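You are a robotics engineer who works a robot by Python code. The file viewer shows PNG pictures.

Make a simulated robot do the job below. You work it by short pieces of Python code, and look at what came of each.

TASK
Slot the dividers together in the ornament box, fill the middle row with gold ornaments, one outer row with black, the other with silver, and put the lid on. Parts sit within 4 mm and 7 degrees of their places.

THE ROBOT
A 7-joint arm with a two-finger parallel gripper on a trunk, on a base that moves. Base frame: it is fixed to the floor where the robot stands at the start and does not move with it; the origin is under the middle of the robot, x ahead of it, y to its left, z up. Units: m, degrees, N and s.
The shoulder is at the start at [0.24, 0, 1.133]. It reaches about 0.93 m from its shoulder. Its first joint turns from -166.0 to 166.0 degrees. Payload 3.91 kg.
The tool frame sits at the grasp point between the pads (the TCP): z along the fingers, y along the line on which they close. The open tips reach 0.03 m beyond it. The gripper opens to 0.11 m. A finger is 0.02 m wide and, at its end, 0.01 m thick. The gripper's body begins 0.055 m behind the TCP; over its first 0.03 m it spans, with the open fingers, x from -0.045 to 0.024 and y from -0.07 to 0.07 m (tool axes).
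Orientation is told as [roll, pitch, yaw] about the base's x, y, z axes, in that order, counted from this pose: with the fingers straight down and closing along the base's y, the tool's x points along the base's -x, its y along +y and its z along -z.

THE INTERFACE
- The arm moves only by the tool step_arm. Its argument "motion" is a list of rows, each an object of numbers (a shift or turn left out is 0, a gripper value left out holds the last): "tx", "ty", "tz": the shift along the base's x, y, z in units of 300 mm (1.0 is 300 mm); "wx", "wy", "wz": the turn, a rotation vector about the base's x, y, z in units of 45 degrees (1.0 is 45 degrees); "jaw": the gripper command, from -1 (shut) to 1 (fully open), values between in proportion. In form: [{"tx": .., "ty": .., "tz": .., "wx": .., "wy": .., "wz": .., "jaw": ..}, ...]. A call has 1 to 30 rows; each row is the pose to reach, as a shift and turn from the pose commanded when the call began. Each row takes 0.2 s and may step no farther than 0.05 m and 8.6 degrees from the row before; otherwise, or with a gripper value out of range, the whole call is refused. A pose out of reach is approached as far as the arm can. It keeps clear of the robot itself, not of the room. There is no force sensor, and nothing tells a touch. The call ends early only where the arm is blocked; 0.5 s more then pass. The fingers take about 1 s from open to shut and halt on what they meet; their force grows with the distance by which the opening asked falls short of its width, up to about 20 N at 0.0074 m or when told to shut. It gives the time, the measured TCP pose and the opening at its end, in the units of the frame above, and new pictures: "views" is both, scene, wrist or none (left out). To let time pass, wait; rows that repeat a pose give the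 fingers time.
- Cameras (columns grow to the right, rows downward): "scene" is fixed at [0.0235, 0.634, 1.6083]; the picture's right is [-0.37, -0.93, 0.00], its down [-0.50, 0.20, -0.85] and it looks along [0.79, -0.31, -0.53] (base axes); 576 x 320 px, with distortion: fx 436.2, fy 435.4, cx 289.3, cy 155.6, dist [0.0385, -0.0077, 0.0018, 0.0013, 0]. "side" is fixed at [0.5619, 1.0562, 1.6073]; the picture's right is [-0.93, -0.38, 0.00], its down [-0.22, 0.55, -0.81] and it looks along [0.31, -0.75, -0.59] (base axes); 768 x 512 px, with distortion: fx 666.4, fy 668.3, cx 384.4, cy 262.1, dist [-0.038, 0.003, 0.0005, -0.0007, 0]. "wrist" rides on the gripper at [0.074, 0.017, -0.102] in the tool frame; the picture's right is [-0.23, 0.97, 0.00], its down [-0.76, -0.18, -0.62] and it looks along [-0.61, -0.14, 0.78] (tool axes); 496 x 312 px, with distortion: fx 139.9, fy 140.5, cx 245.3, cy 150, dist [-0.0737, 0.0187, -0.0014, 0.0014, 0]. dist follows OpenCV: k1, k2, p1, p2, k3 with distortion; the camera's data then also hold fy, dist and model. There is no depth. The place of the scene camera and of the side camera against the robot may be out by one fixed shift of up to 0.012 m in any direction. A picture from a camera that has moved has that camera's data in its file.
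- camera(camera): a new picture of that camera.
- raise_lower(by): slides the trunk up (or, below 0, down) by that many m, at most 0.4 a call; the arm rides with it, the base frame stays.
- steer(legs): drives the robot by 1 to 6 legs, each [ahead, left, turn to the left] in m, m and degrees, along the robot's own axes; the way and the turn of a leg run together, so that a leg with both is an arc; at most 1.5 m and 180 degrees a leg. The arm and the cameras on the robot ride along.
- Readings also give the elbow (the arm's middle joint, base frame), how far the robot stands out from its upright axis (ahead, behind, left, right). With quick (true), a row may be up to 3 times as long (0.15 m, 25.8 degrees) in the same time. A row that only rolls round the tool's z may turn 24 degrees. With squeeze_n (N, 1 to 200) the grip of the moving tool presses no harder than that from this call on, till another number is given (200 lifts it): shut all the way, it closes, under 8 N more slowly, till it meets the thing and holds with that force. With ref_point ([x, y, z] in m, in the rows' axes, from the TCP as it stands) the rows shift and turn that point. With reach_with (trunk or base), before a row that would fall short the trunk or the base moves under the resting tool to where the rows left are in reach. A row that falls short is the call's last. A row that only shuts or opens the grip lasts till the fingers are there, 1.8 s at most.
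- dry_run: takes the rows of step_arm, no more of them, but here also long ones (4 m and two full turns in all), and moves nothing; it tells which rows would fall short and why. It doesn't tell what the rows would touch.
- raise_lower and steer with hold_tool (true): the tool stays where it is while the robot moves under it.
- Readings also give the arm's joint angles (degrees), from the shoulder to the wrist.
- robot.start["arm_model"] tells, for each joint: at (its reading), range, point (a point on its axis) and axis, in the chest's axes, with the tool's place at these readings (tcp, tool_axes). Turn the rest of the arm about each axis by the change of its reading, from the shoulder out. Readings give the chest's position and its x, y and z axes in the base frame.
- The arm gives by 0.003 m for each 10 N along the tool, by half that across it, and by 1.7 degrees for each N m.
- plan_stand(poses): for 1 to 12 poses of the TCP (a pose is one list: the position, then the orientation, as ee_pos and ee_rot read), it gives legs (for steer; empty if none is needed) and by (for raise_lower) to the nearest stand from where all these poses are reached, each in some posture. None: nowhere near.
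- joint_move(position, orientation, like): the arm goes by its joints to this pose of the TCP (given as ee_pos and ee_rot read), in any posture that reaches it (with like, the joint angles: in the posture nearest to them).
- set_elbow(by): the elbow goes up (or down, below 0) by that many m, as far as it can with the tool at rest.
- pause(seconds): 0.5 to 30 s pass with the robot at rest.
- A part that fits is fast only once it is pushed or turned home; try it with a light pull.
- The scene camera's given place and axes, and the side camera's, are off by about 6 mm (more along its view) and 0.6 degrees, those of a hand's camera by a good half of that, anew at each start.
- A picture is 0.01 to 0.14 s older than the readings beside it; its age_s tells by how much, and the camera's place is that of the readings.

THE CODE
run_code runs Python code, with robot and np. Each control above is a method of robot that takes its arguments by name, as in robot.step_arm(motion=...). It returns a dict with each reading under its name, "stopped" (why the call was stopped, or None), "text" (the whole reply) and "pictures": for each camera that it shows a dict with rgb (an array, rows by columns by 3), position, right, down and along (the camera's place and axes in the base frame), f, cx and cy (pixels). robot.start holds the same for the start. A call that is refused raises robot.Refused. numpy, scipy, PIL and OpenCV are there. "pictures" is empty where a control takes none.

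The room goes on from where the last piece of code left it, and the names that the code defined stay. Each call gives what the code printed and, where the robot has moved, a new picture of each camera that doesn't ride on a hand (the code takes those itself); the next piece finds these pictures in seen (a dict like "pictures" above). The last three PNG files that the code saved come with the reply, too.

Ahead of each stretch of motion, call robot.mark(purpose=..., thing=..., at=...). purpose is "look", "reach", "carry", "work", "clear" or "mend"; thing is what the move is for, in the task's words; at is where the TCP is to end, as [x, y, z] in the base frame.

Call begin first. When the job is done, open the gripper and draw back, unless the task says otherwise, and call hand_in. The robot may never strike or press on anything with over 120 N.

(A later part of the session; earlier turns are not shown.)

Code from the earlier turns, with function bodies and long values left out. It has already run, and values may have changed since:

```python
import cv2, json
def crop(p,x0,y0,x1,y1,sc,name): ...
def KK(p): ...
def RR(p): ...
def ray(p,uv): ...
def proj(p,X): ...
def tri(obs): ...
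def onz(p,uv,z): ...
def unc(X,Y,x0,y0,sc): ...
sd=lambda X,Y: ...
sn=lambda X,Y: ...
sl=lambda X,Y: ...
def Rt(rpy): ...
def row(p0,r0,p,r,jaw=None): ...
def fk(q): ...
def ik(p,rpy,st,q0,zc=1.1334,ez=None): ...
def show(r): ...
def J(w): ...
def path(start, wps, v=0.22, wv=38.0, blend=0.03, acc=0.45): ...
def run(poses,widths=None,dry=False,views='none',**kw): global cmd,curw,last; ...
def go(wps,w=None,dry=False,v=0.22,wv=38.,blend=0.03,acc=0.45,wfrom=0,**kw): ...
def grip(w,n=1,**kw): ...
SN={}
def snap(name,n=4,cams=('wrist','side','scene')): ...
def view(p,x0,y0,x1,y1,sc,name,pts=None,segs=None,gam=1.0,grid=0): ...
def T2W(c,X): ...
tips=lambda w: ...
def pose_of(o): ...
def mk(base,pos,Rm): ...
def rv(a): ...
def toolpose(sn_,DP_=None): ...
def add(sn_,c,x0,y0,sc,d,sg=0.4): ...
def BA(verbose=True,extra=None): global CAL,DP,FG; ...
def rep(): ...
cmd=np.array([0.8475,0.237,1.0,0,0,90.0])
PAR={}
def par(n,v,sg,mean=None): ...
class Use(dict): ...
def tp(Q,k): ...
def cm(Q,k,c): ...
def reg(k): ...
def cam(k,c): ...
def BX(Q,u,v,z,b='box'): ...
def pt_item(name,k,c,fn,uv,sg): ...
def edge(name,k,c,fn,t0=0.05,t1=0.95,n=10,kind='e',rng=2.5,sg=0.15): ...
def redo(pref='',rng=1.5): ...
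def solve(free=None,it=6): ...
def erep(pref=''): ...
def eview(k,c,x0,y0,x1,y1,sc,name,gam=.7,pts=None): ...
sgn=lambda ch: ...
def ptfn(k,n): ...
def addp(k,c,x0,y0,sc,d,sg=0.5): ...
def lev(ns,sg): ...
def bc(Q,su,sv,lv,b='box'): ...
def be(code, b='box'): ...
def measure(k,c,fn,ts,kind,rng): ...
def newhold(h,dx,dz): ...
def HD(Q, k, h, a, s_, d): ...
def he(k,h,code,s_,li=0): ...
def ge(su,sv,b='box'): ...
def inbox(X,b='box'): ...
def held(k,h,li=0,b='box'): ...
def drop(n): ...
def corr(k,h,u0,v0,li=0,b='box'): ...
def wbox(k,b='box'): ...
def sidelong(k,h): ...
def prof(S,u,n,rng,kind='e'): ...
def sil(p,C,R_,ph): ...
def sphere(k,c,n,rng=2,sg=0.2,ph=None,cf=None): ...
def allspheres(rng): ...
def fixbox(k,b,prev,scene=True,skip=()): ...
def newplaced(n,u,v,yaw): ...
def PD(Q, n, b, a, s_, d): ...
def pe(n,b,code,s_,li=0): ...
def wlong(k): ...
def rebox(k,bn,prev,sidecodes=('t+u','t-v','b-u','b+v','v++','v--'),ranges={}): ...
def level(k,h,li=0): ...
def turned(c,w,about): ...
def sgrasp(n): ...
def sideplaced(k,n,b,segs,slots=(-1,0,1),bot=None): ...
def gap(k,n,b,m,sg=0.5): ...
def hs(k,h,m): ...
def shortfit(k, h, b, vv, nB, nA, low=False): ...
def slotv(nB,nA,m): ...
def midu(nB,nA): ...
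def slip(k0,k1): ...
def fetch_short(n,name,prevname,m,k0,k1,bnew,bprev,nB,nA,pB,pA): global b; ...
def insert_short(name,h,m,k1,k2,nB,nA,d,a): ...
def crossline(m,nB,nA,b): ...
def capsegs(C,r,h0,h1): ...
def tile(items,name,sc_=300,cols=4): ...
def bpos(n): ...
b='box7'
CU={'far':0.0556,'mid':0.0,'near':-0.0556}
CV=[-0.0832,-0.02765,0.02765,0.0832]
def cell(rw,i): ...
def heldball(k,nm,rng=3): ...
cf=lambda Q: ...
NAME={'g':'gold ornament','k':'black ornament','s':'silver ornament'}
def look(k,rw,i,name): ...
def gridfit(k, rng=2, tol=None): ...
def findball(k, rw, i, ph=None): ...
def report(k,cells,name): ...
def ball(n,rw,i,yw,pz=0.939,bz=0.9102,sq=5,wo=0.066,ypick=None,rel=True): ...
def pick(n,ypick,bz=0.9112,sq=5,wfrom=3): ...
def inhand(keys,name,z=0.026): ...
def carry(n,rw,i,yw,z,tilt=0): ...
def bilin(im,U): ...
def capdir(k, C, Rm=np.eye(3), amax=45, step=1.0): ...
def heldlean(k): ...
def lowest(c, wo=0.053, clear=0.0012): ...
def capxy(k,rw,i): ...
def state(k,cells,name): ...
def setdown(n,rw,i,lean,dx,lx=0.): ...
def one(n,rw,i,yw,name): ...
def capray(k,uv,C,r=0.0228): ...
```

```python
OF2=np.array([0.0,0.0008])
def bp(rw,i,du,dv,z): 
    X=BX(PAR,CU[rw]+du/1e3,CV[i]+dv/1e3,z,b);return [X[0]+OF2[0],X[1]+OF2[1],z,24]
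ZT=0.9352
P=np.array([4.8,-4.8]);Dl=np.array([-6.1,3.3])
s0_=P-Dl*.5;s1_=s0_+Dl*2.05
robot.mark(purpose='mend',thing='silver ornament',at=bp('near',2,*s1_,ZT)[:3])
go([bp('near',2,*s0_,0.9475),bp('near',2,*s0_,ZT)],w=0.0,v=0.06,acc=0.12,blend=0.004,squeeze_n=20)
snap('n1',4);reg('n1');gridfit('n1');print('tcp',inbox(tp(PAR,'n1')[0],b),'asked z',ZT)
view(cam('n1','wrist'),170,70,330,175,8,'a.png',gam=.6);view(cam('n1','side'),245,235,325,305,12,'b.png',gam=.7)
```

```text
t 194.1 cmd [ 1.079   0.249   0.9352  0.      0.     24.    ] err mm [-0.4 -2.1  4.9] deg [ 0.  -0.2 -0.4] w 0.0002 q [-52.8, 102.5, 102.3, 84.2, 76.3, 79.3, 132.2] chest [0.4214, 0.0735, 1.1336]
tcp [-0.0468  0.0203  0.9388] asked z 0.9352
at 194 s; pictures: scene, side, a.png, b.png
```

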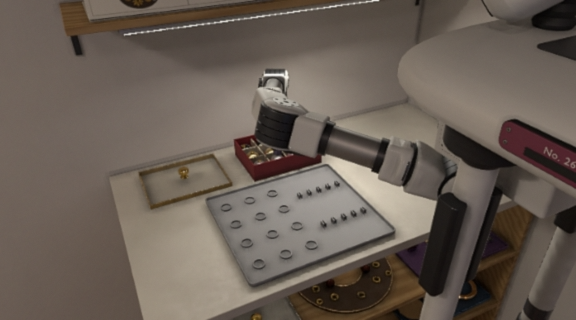

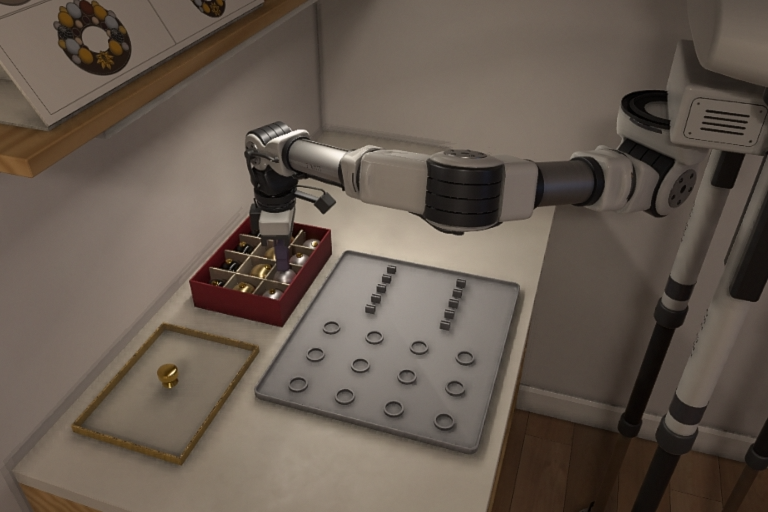

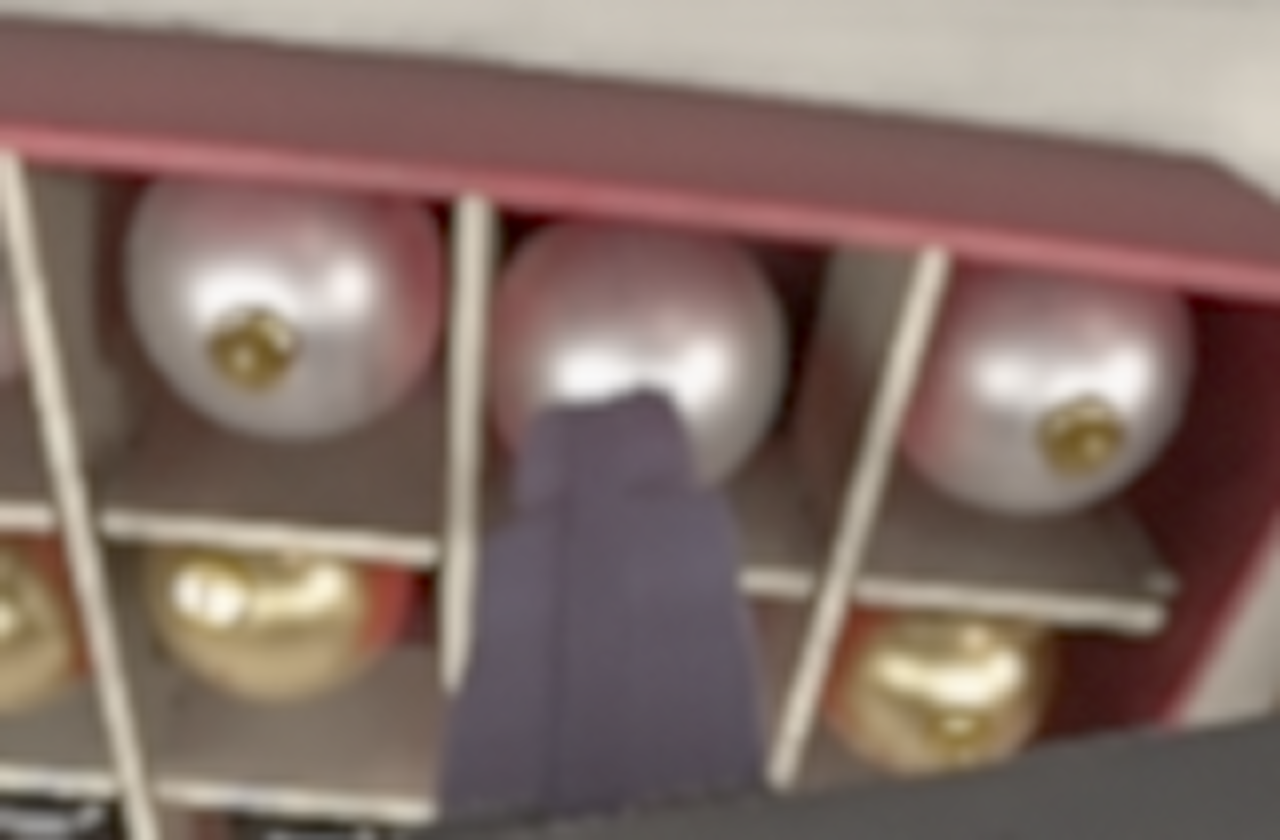

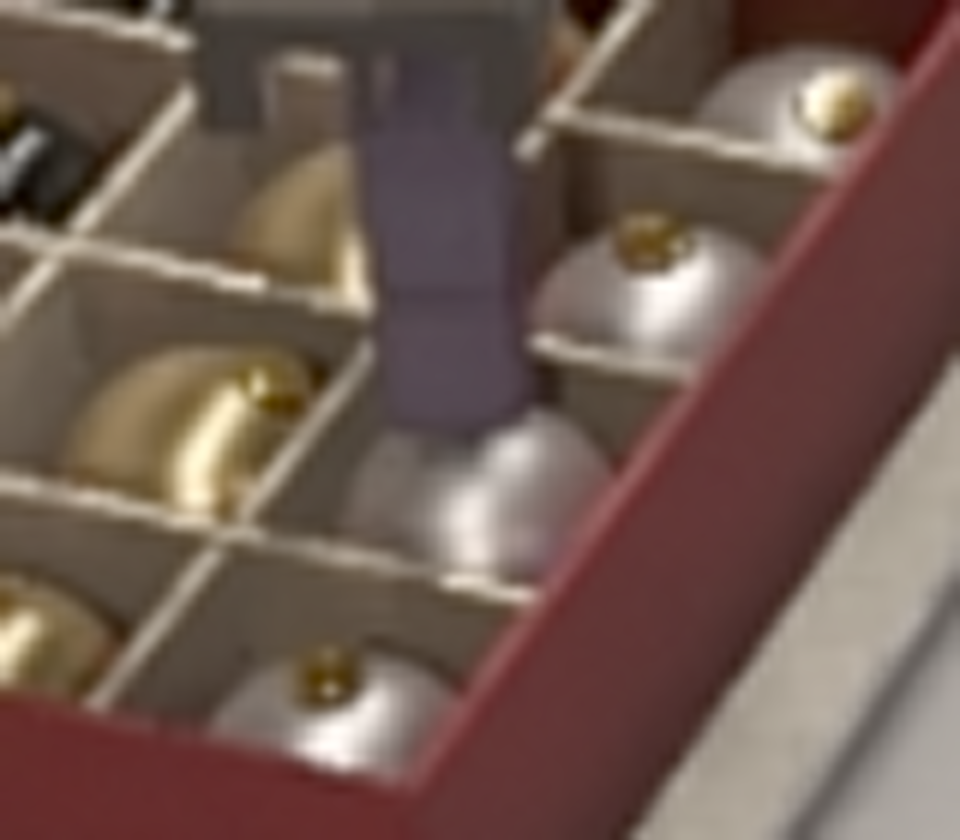

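```python
ZT=0.9370
P2=np.array([-4.9,4.9]);cap2=np.array([-12.2,10.7]);D2=P2-cap2
s20=cap2*.8
go([bp('near',2,*(s0_+Dl*.1),ZT),bp('near',2,*s1_,ZT),bp('near',2,*s1_,0.9455)],v=0.02,acc=0.1,blend=0.001)
snap('n2',4);reg('n2');gridfit('n2');print('tcp',inbox(tp(PAR,'n2')[0],b))
C=np.r_[cell('near',2),.885]
for c_,box_,sc,nm in(('wrist',(170,70,330,175),8,'a.png'),('side',(245,235,325,305),12,'b.png')):
    p=cam('n2',c_);view(p,*box_,sc,nm,gam=.6,pts=list(sil(p,C,.0215,np.linspace(0,6.28,13)))+[C+[0,0,.023]])
```

```text
t 195.7 cmd [ 1.066   0.2549  0.9455  0.      0.     24.    ] err mm [-0.6 -1.5  1.4] deg [ 0.   0.1 -0.3] w 0.0002 q [-55.1, 103.3, 101.6, 86.9, 75.8, 79.5, 132.0] chest [0.4208, 0.0735, 1.1325]
tcp [-0.0598  0.0279  0.9467]
at 196 s; pictures: scene, side, a.png, b.png
```

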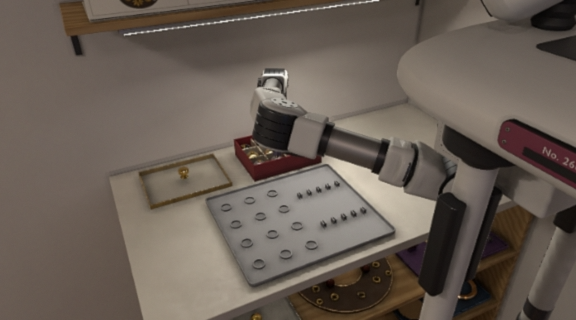

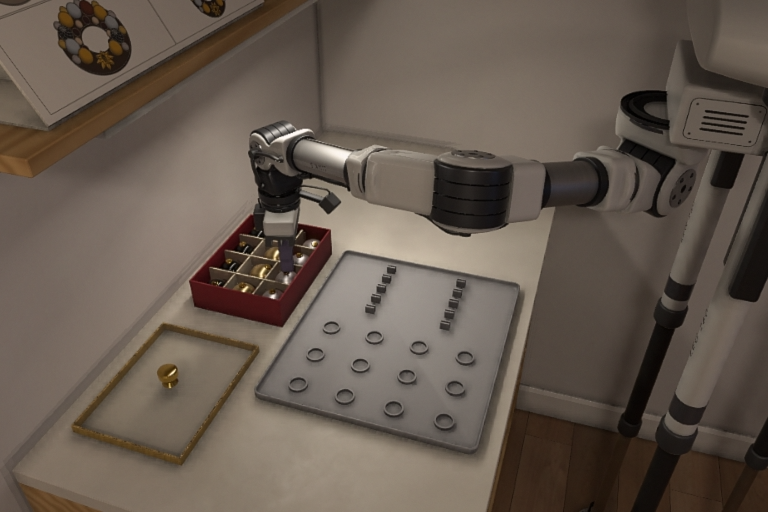

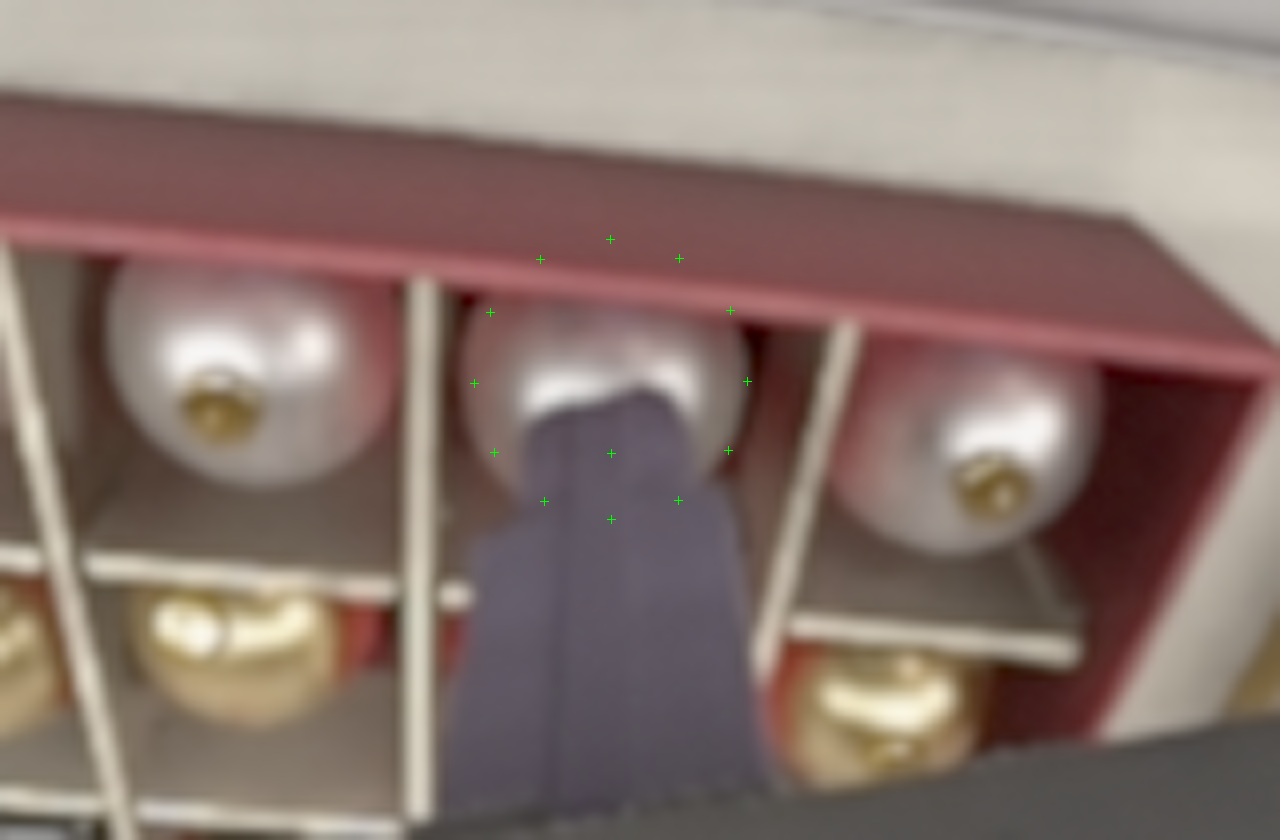

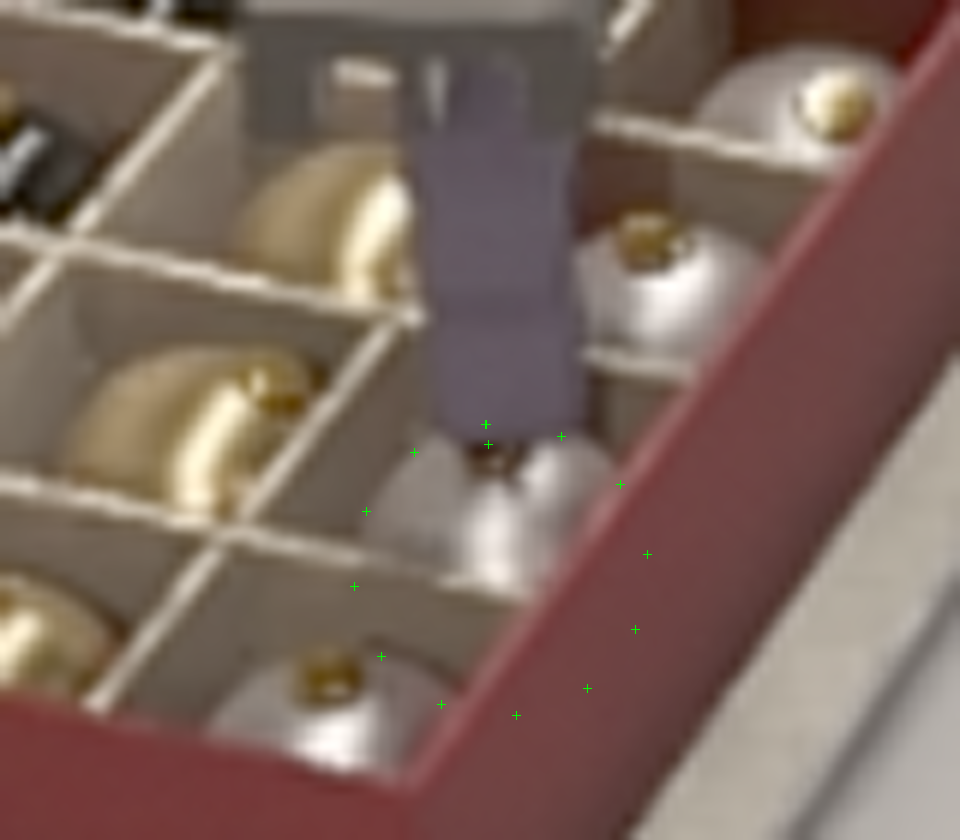

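```python
ZH=0.9455
def stroke(rw,i,nm,cap,ends,z0,z1=0.9369,lift=True,back=.72):
    cap=np.array(cap,float);off=cap*back-cap;s0=cap+off
    if np.abs(s0+np.array(ends[0])-cap).max()>12: pass
    wps=[bp(rw,i,*(np.array(e)+off*.6),z1) for e in ends]
    robot.mark(purpose='mend',thing=nm,at=wps[-1][:3])
    p1=path(cmd,[bp(rw,i,*s0,ZH+.001),bp(rw,i,*s0,z0)],v=0.09,acc=0.15,blend=0.003)
    p2=path(p1[-1],wps+([wps[-1][:2]+[ZH,24]] if lift else []),v=0.02,acc=0.1,blend=0.001)
    return run(np.r_[p1,p2])
def see(k,cells,wbox=(150,40,350,175),sbox=(215,215,325,305)):
    snap(k,4);reg(k);gridfit(k);print('tcp',inbox(tp(PAR,k)[0],b))
    for c_,box_,sc,nm in(('wrist',wbox,6,'a.png'),('side',sbox,11,'b.png')):
        p=cam(k,c_);P_=[]
        for rw,i in cells: C=np.r_[cell(rw,i),.885];P_+=list(sil(p,C,.0215,np.linspace(0,6.28,13)))+[C+[0,0,.023]]
        view(p,*box_,sc,nm,gam=.6,pts=P_)
stroke('near',0,'silver ornament',(-12.2,10.7),[(0.8,-1.9+1.2)],0.9366)
stroke('mid',1,'gold ornament',(-15.6,-8.7),[(8.5,-1.8)],0.9362,lift=False)
see('n3',[('near',0),('near',2),('mid',1)],wbox=(110,10,350,175))
rebox('n3','box8','box7',ranges={'t+u':(.6,.95),'t-v':(.03,.2)},sidecodes=('t+u','b-u','b+v','v++','v--'))
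print(capxy('n3','near',0),capxy('n3','near',2))
```

```text
t 199.5 cmd [ 1.0814  0.142   0.9455  0.      0.     24.    ] err mm [-1.3 -1.8  1.9] deg [ 0.1  0.1 -0.4] w 0.0002 q [-44.7, 103.5, 101.3, 89.0, 76.0, 79.3, 119.4] chest [0.4208, 0.0735, 1.1325]
t 202.8 cmd [ 1.1411  0.204   0.9369  0.      0.     24.    ] err mm [-2.2 -1.1  4.7] deg [ 0.1  0.2 -0.4] w 0.0002 q [-40.3, 99.9, 102.4, 69.7, 76.3, 82.1, 133.7] chest [0.4202, 0.074, 1.1336]
tcp [ 0.0108 -0.0275  0.9386]
box8 [1.128  0.2307] 3.97 moved mm [-0.07  0.36] 0.02
(5.0, -0.5, 0.18) (1.0, -1.5, 0.17)
at 203 s; pictures: scene, side, a.png, b.png
```

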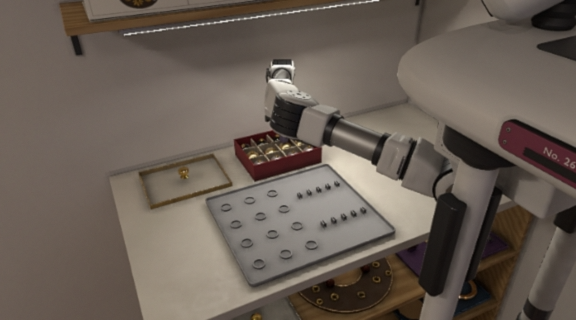

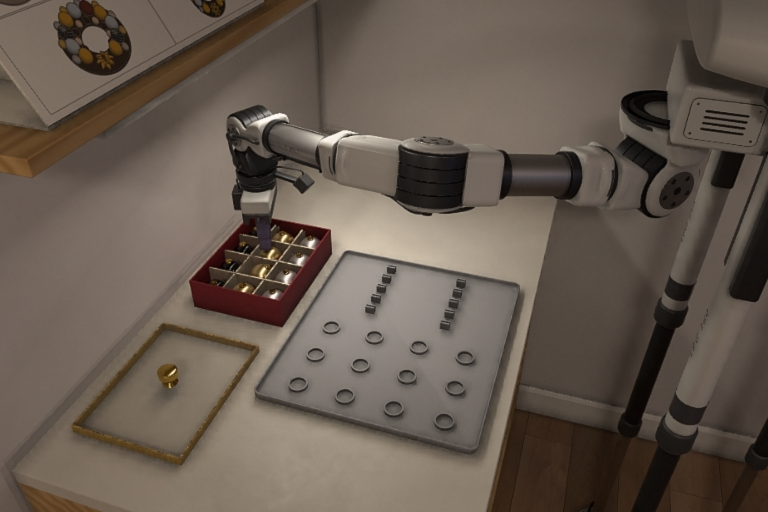

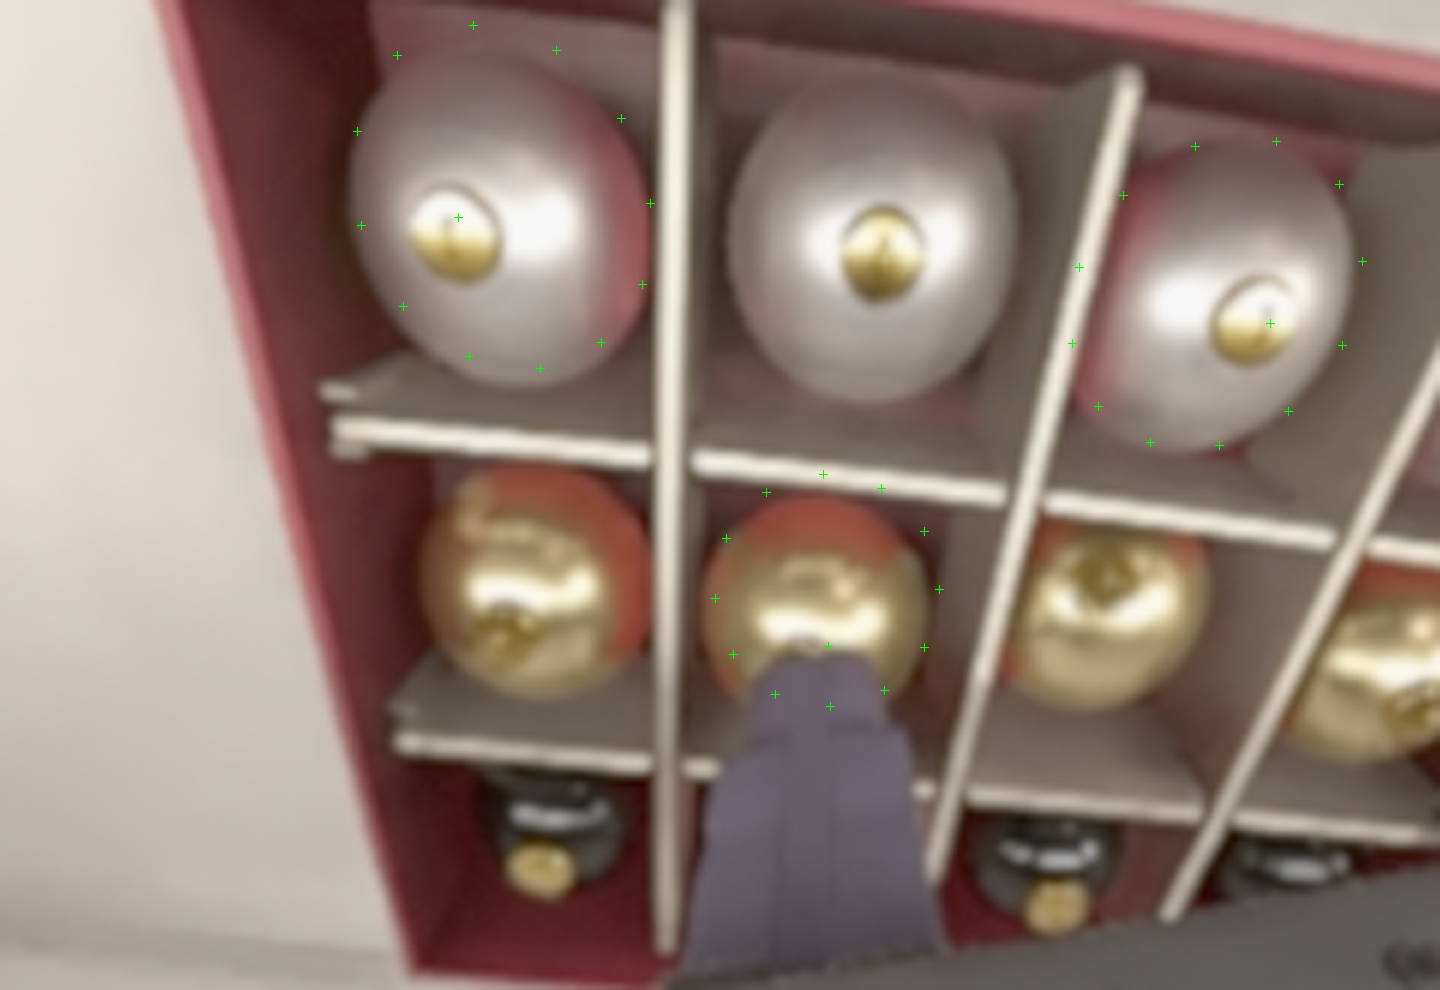

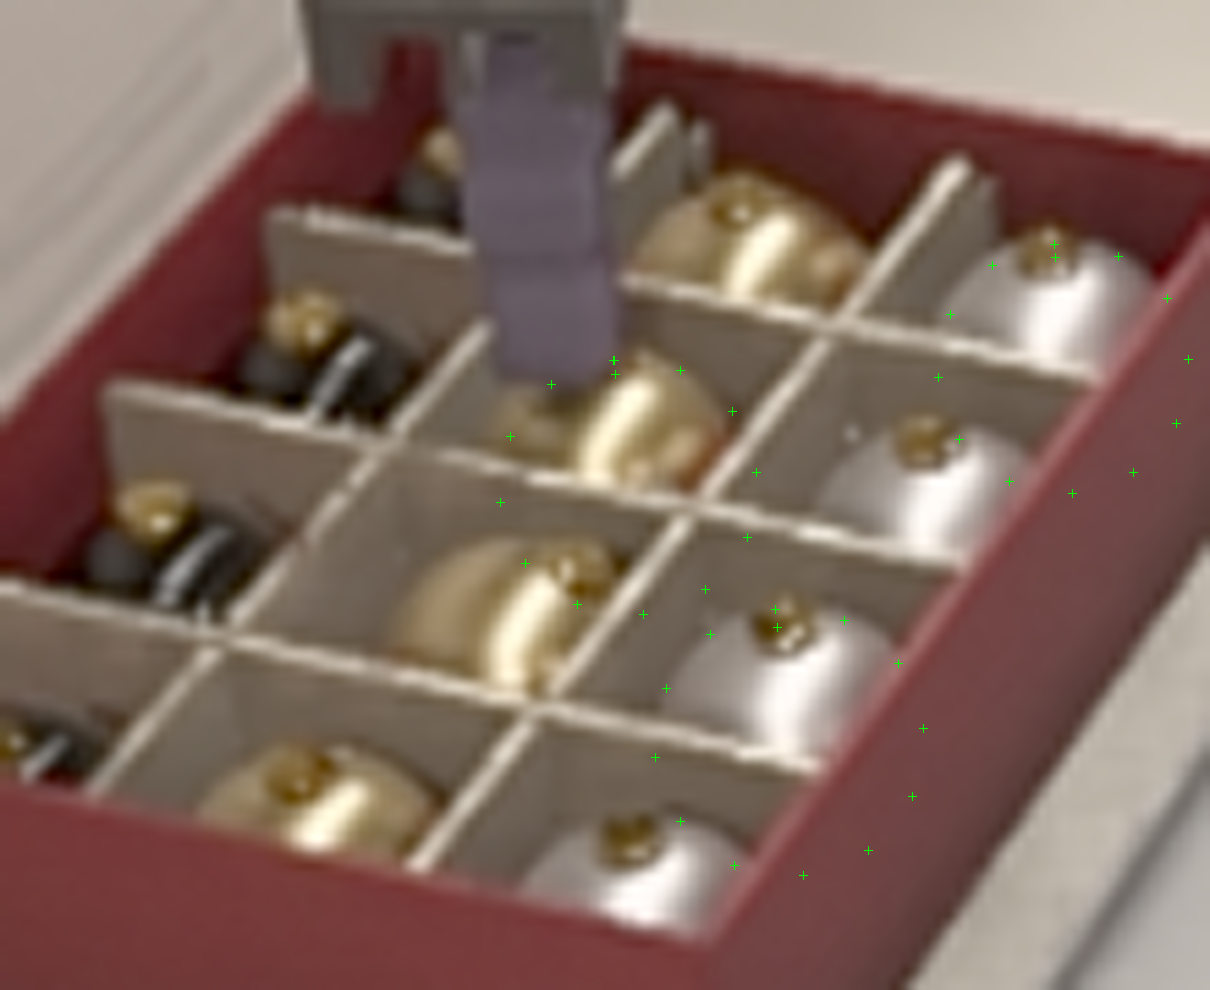

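```python
def dcell(c,du,dv,z=None):
    X=np.array(c,float).copy();X[:3]+=rv([0,0,PAR[b][2]])@[du/1e3,dv/1e3,0]
    if z is not None:X[2]=z
    return X
def stroke(rw,i,nm,cap,ends,z0,z1=0.9369,back=.8,pre=None):
    cap=np.array(cap,float);off=cap*back-cap
    wps=[bp(rw,i,*(np.array(e)+off),z1) for e in ends]
    robot.mark(purpose='mend',thing=nm,at=wps[-1][:3])
    p1=path(cmd,[bp(rw,i,*(cap+off),ZH+.001),bp(rw,i,*(cap+off),z0)],v=0.09,acc=0.15,blend=0.003);ps=[p1]
    for j,w_ in enumerate(wps): ps.append(path(ps[-1][-1],[w_]+([w_[:2]+[ZH,24]] if j==len(wps)-1 else []),v=0.022,acc=0.11,blend=0.001))
    return run(np.concatenate(ps))
a1=dcell(cmd,2.5,0);a2=dcell(a1,-8.4,1.6);a3=a2.copy();a3[2]=ZH
p1=path(cmd,[a1],v=0.02,acc=0.1);run(np.r_[p1,path(a1,[a2,a3],v=0.02,acc=0.1,blend=0.001)])
snap('n4',3);reg('n4');gridfit('n4')
p=cam('n3','wrist');print('g2 cap',(inbox(onz(p,unc(1105,575,110,10,6),0.9052),b)[:2]-[0,CV[2]])*1000)
stroke('mid',2,'gold ornament',(-16.0,-10.0),[(9.0,0.8),(0.5,0.8)],0.9360)
see('n5',[('mid',1),('mid',2)],wbox=(110,10,350,175))
```

```text
t 204.8 cmd [ 1.1351  0.2052  0.9455  0.      0.     24.    ] err mm [-0.3 -0.9  0. ] deg [ 0.1  0.1 -0.4] w 0.0002 q [-41.4, 100.6, 102.0, 71.3, 76.1, 82.3, 133.1] chest [0.4221, 0.0732, 1.1328]
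g2 cap [-16.6126 -10.797 ]
t 209.3 cmd [ 1.1297  0.2618  0.9455  0.      0.     24.    ] err mm [ 0.6 -1.2  1.9] deg [ 0.1  0.1 -0.4] w 0.0002 q [-45.2, 100.0, 101.8, 68.6, 76.3, 82.9, 139.5] chest [0.4221, 0.0732, 1.1328]
tcp [0.0046 0.0295 0.9453]
at 209 s; pictures: scene, side, a.png, b.png
```

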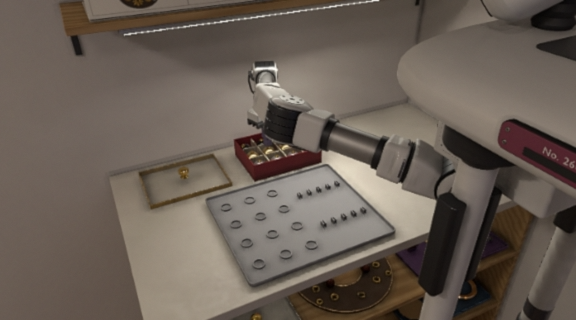

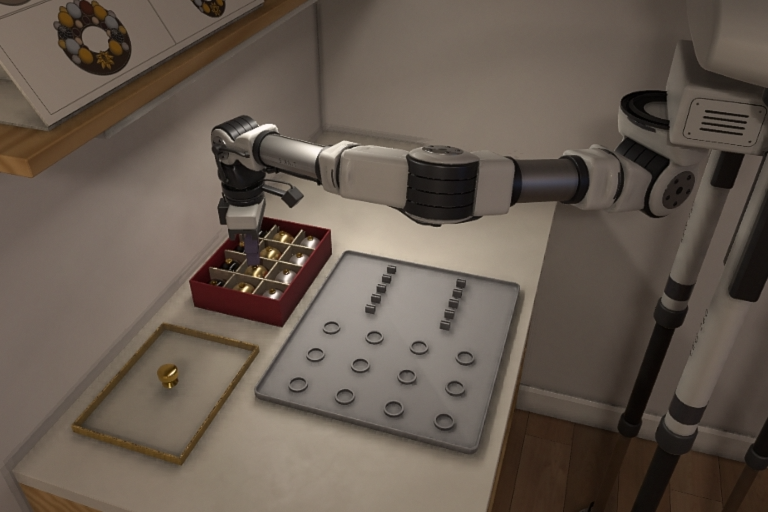

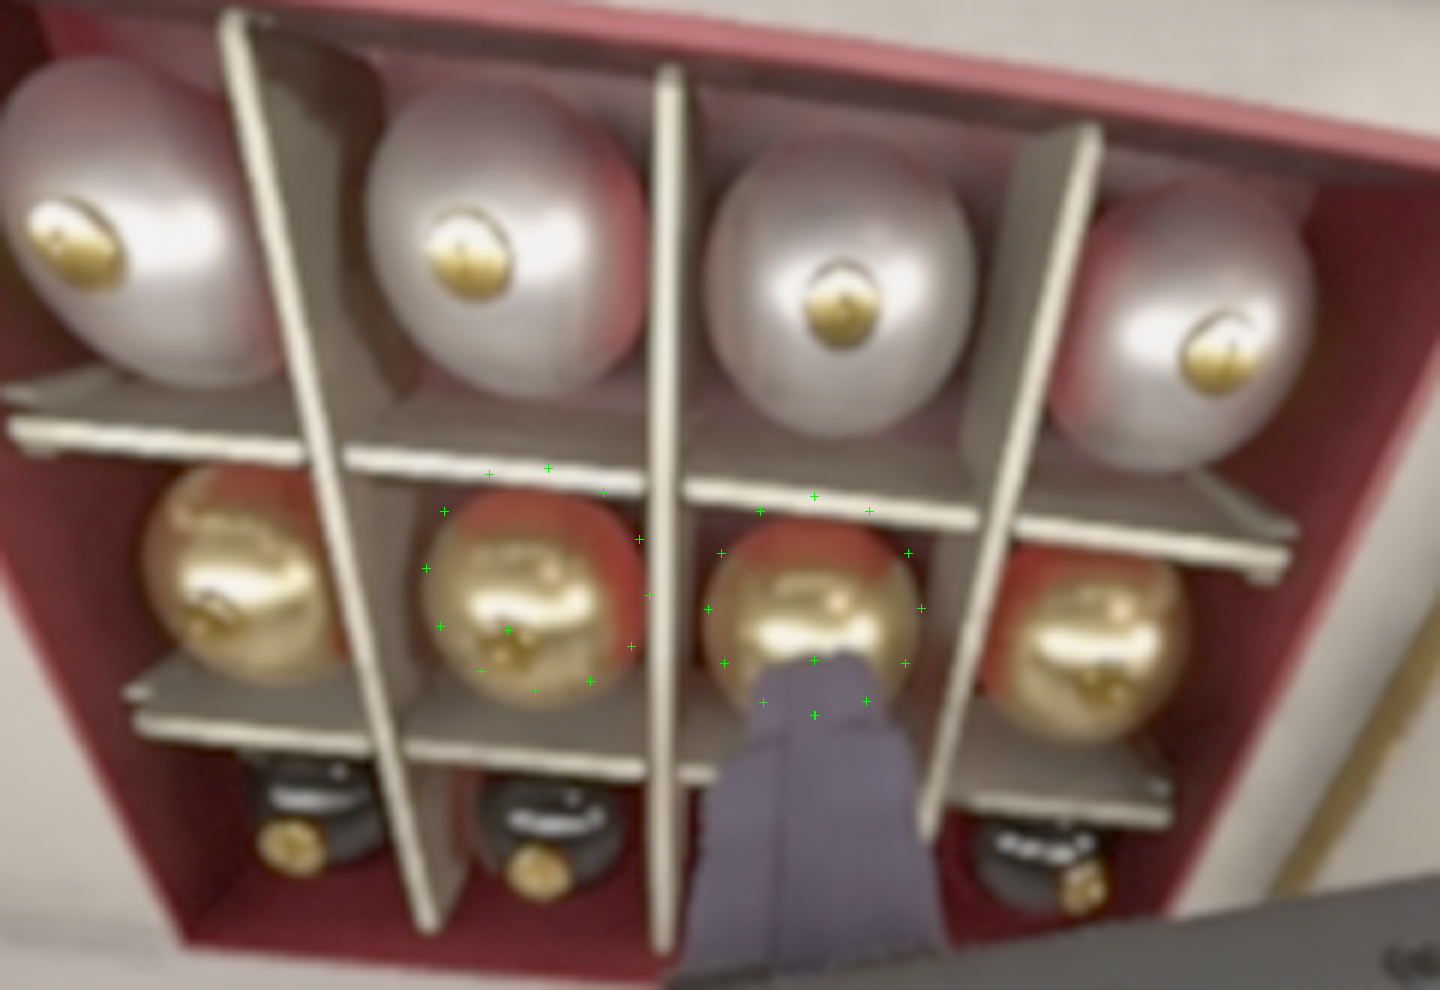

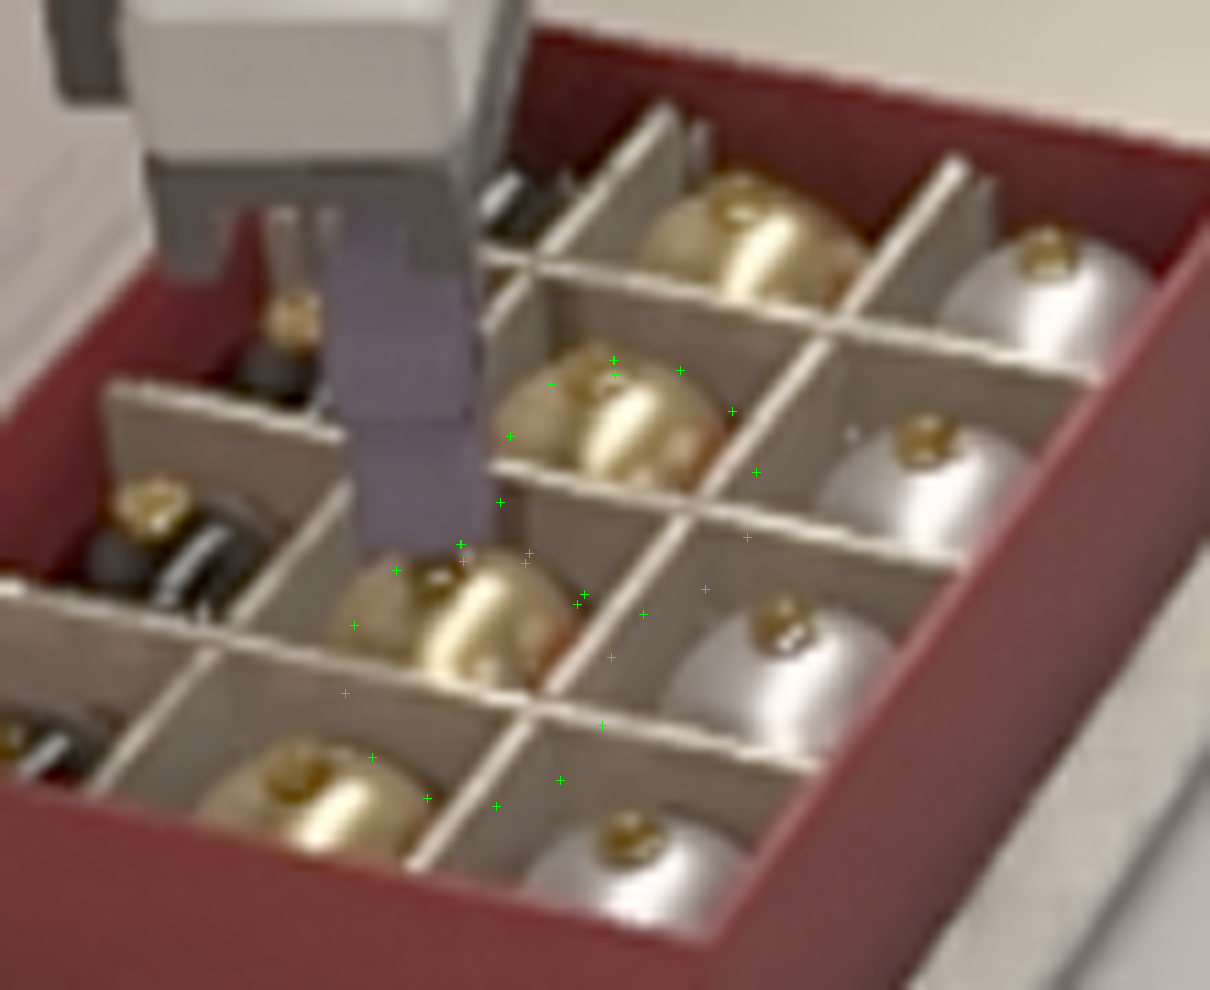

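```python
see('n6',[('far',2),('far',3),('mid',1),('mid',2),('mid',3)])
print(capxy('n6','far',2),capxy('n6','far',3),capxy('n6','far',1),capxy('n6','far',0))
print(CU,CV,OF2)
view(cam('n6','scene'),200,100,400,260,5,'c.png',gam=.7)
```

```text
tcp [0.0047 0.0295 0.9453]
(16.0, 12.5, 0.0) (-8.5, 10.5, 0.15) (-1.5, 1.5, 0.21) (-2.5, 3.5, 0.23)
{'far': 0.0556, 'mid': 0.0, 'near': -0.0556} [-0.0832, -0.02765, 0.02765, 0.0832] [0.     0.0008]
at 209 s; pictures: a.png, b.png, c.png
```

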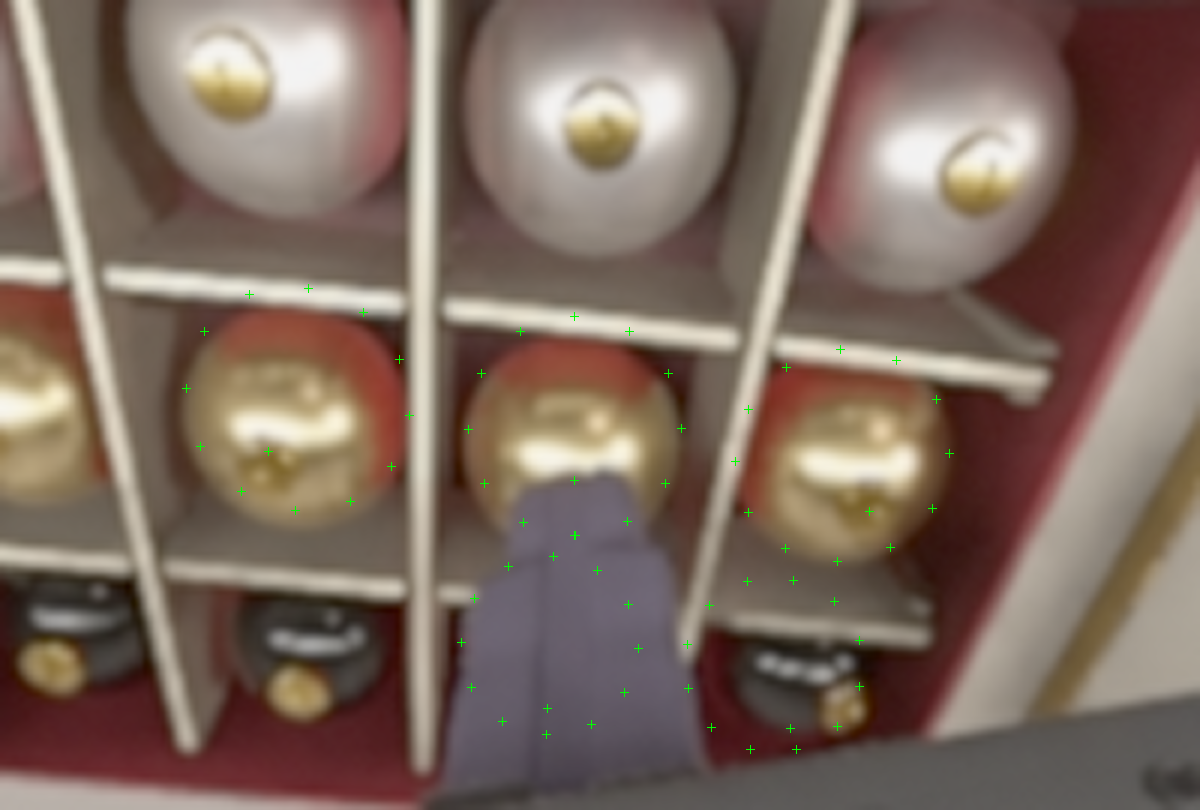

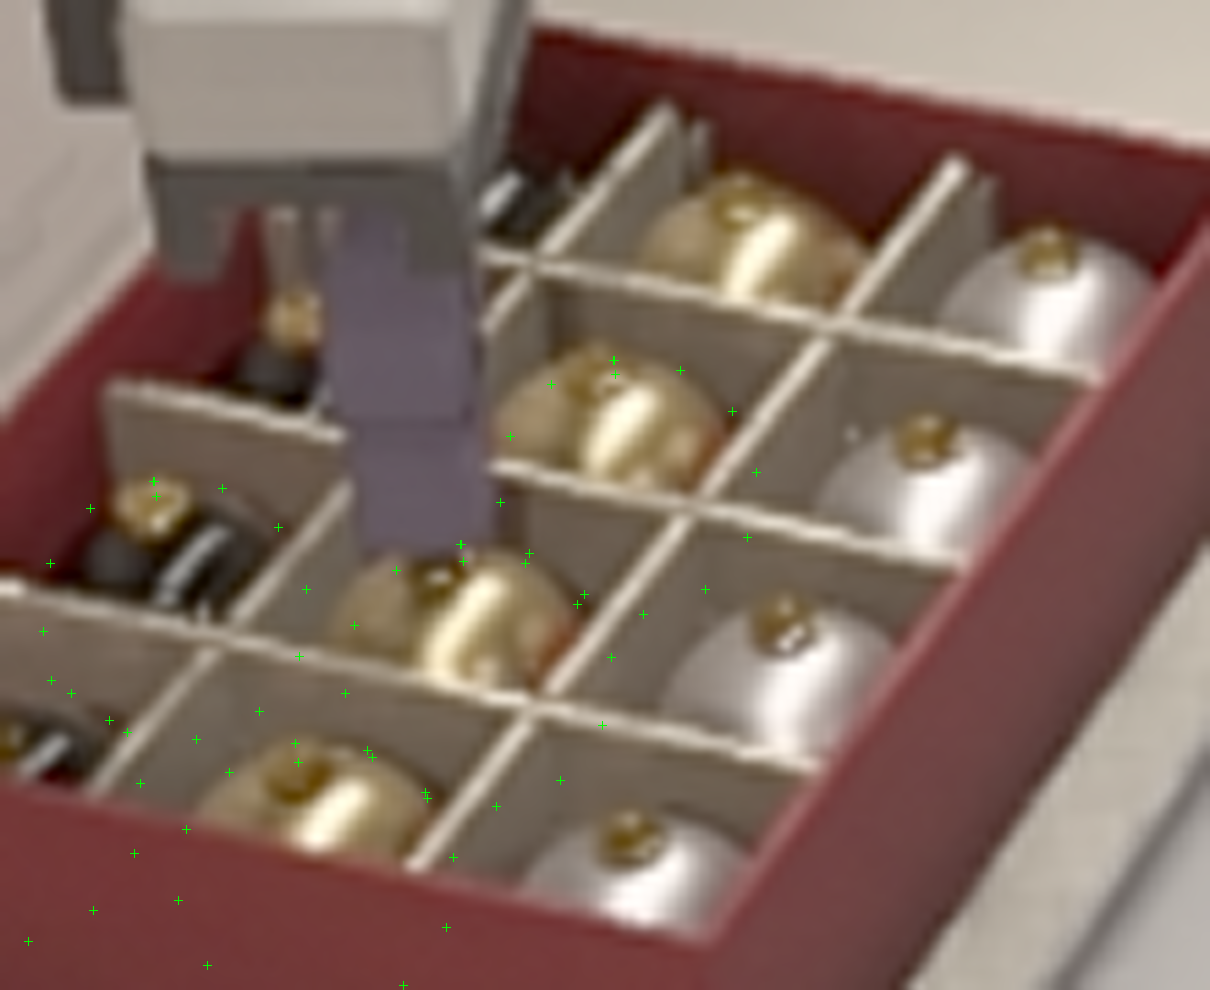

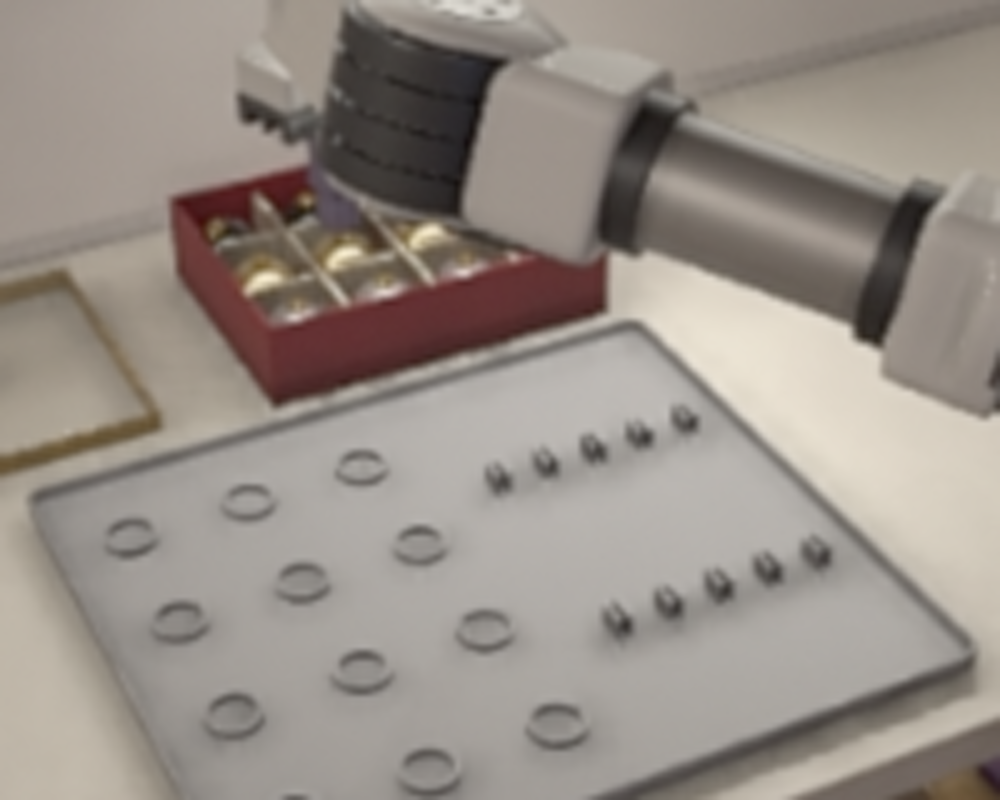

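```python
from PIL import Image
ims=[]
ks=['hs1','n0','n1','n2','n3','n4','n5','n6']
for k in ks:
    try:
        a=SN[k]['side']['f32'][235:300,200:260]
        a=(np.clip(a/255,0,1)**.6*255).astype(np.uint8)
        ims.append(cv2.resize(a,None,fx=6,fy=6,interpolation=cv2.INTER_CUBIC))
    except Exception as e: print(k,e)
Image.fromarray(np.vstack([np.hstack(ims[:4]),np.hstack(ims[4:8])])).save('a.png')
for k in ks:
    try: print(k,SN[k]['cmd'],capxy(k,'far',2),capxy(k,'far',3))
    except Exception as e: print(k,e)
```

```text
hs1 [ 1.0672  0.3117  0.9472  0.      0.     24.    ] (0.5, -14.5, 0.03) (1.5, -10.5, 0.0)
n0 [ 1.0672  0.3117  0.9472  0.      0.     24.    ] (0.0, -16.0, 0.02) (9.5, 14.0, 0.0)
n1 [ 1.079   0.249   0.9352  0.      0.     24.    ] (9.5, 3.5, 0.01) (-12.5, -2.0, 0.01)
n2 [ 1.066   0.2549  0.9455  0.      0.     24.    ] (9.0, 15.5, 0.0) (-16.0, 11.5, 0.01)
n3 [ 1.1411  0.204   0.9369  0.      0.     24.    ] (-3.5, -1.5, 0.21) (-8.0, -6.0, 0.01)
n4 [ 1.1351  0.2052  0.9455  0.      0.     24.    ] (-3.5, 0.0, 0.21) (-12.0, 9.0, 0.12)
n5 [ 1.1297  0.2618  0.9455  0.      0.     24.    ] (16.0, 13.5, 0.0) (-8.0, 11.0, 0.15)
n6 [ 1.1297  0.2618  0.9455  0.      0.     24.    ] (16.0, 12.5, 0.0) (-8.5, 10.5, 0.15)
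at 209 s; pictures: a.png
```

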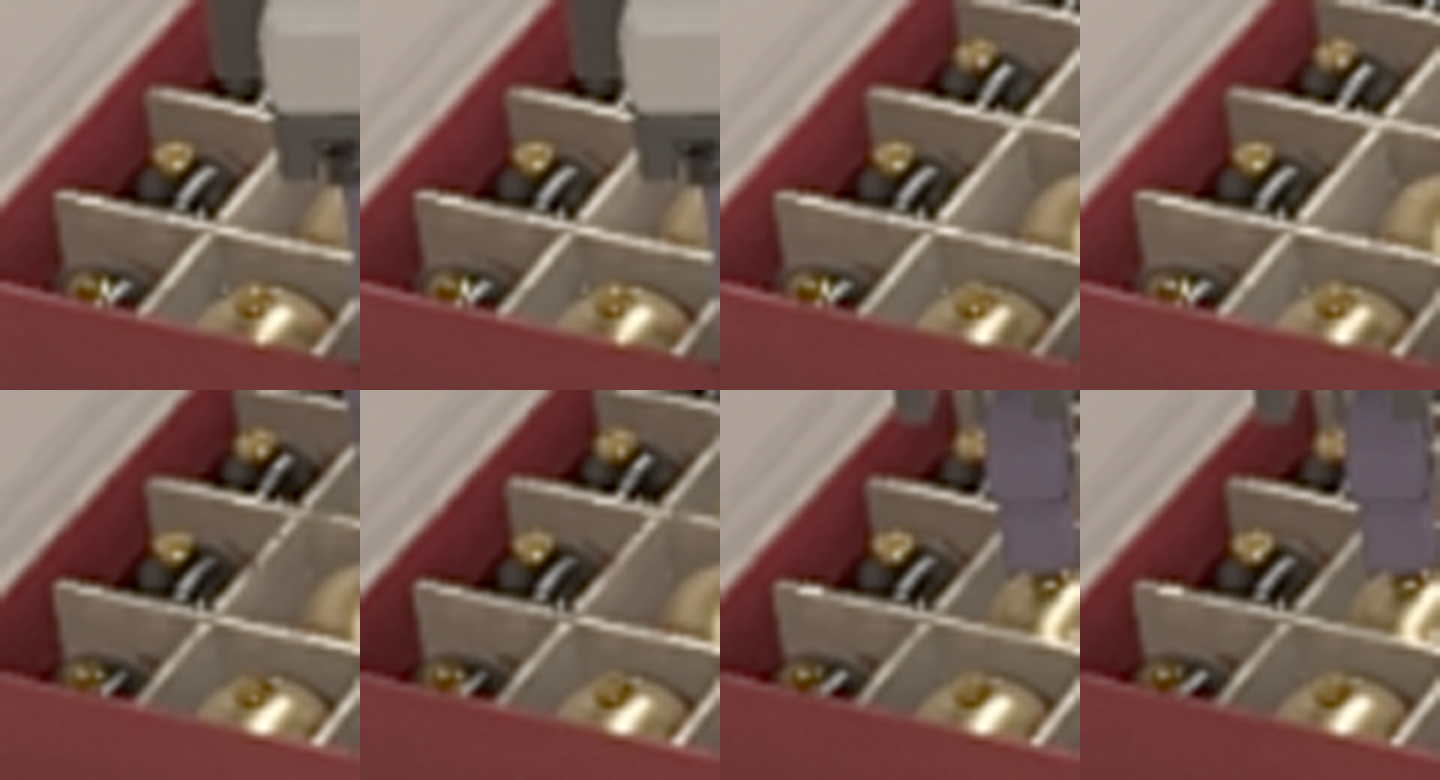

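```python
print(list(SN.keys()))
ks=list(SN.keys())[-24:-6]
ims=[]
for k in ks:
    a=SN[k]['side']['f32'][215:300,200:280] if 'side' in SN[k] else np.zeros((85,80,3))
    a=(np.clip(a/255,0,1)**.6*255).astype(np.uint8)
    a=cv2.resize(a,None,fx=3,fy=3,interpolation=cv2.INTER_CUBIC);cv2.putText(a,k,(5,20),0,.7,(0,255,0),2)
    ims.append(a)
Image.fromarray(np.vstack([np.hstack(ims[i:i+6]) for i in (0,6,12)])).save('a.png')
p=cam('n4','wrist');P_=[]
for rw,i in [('far',0),('far',1),('far',2),('far',3)]:
    C=np.r_[cell(rw,i),.885];P_+=list(sil(p,C,.0215,np.linspace(0,6.28,13)))+[C+[0,0,.023]]
view(p,200,95,350,175,9,'b.png',gam=.5,pts=P_)
```

```text
['s0', 'a1', 'a2', 'a3', 'a4', 'b0', 'b1', 'b2', 'b3', 'b4', 'c1', 'c2', 'c3', 'c4', 'c5', 'c6', 'd1', 'd2', 'd3', 'd4', 'e1', 'e2', 'e3', 'e4', 'f1', 'f2', 'f3', 'f4', 'g0', 'g1', 'g2', 'hg3', 'hg3b', 'ig2', 'hg2', 'jg4', 'lg4', 'ig4', 'mg4', 'hg4', 'jk2', 'lk2', 'ik2', 'hk2', 'jk4', 'lk4', 'ik4', 'hk4', 'jk3', 'lk3', 'ik3', 'hk3', 'jk1', 'lk1', 'ik1', 'hk1', 'js4', 'ls4', 'is4', 'hs4', 'js2', 'ls2', 'is2', 'ms2', 'hs2', 'js3', 'ls3', 'is3', 'ms3', 'hs3', 'js1', 'ls1', 'is1', 'ms1', 'hs1', 'n0', 'n1', 'n2', 'n3', 'n4', 'n5', 'n6']
at 209 s; pictures: a.png, b.png
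```

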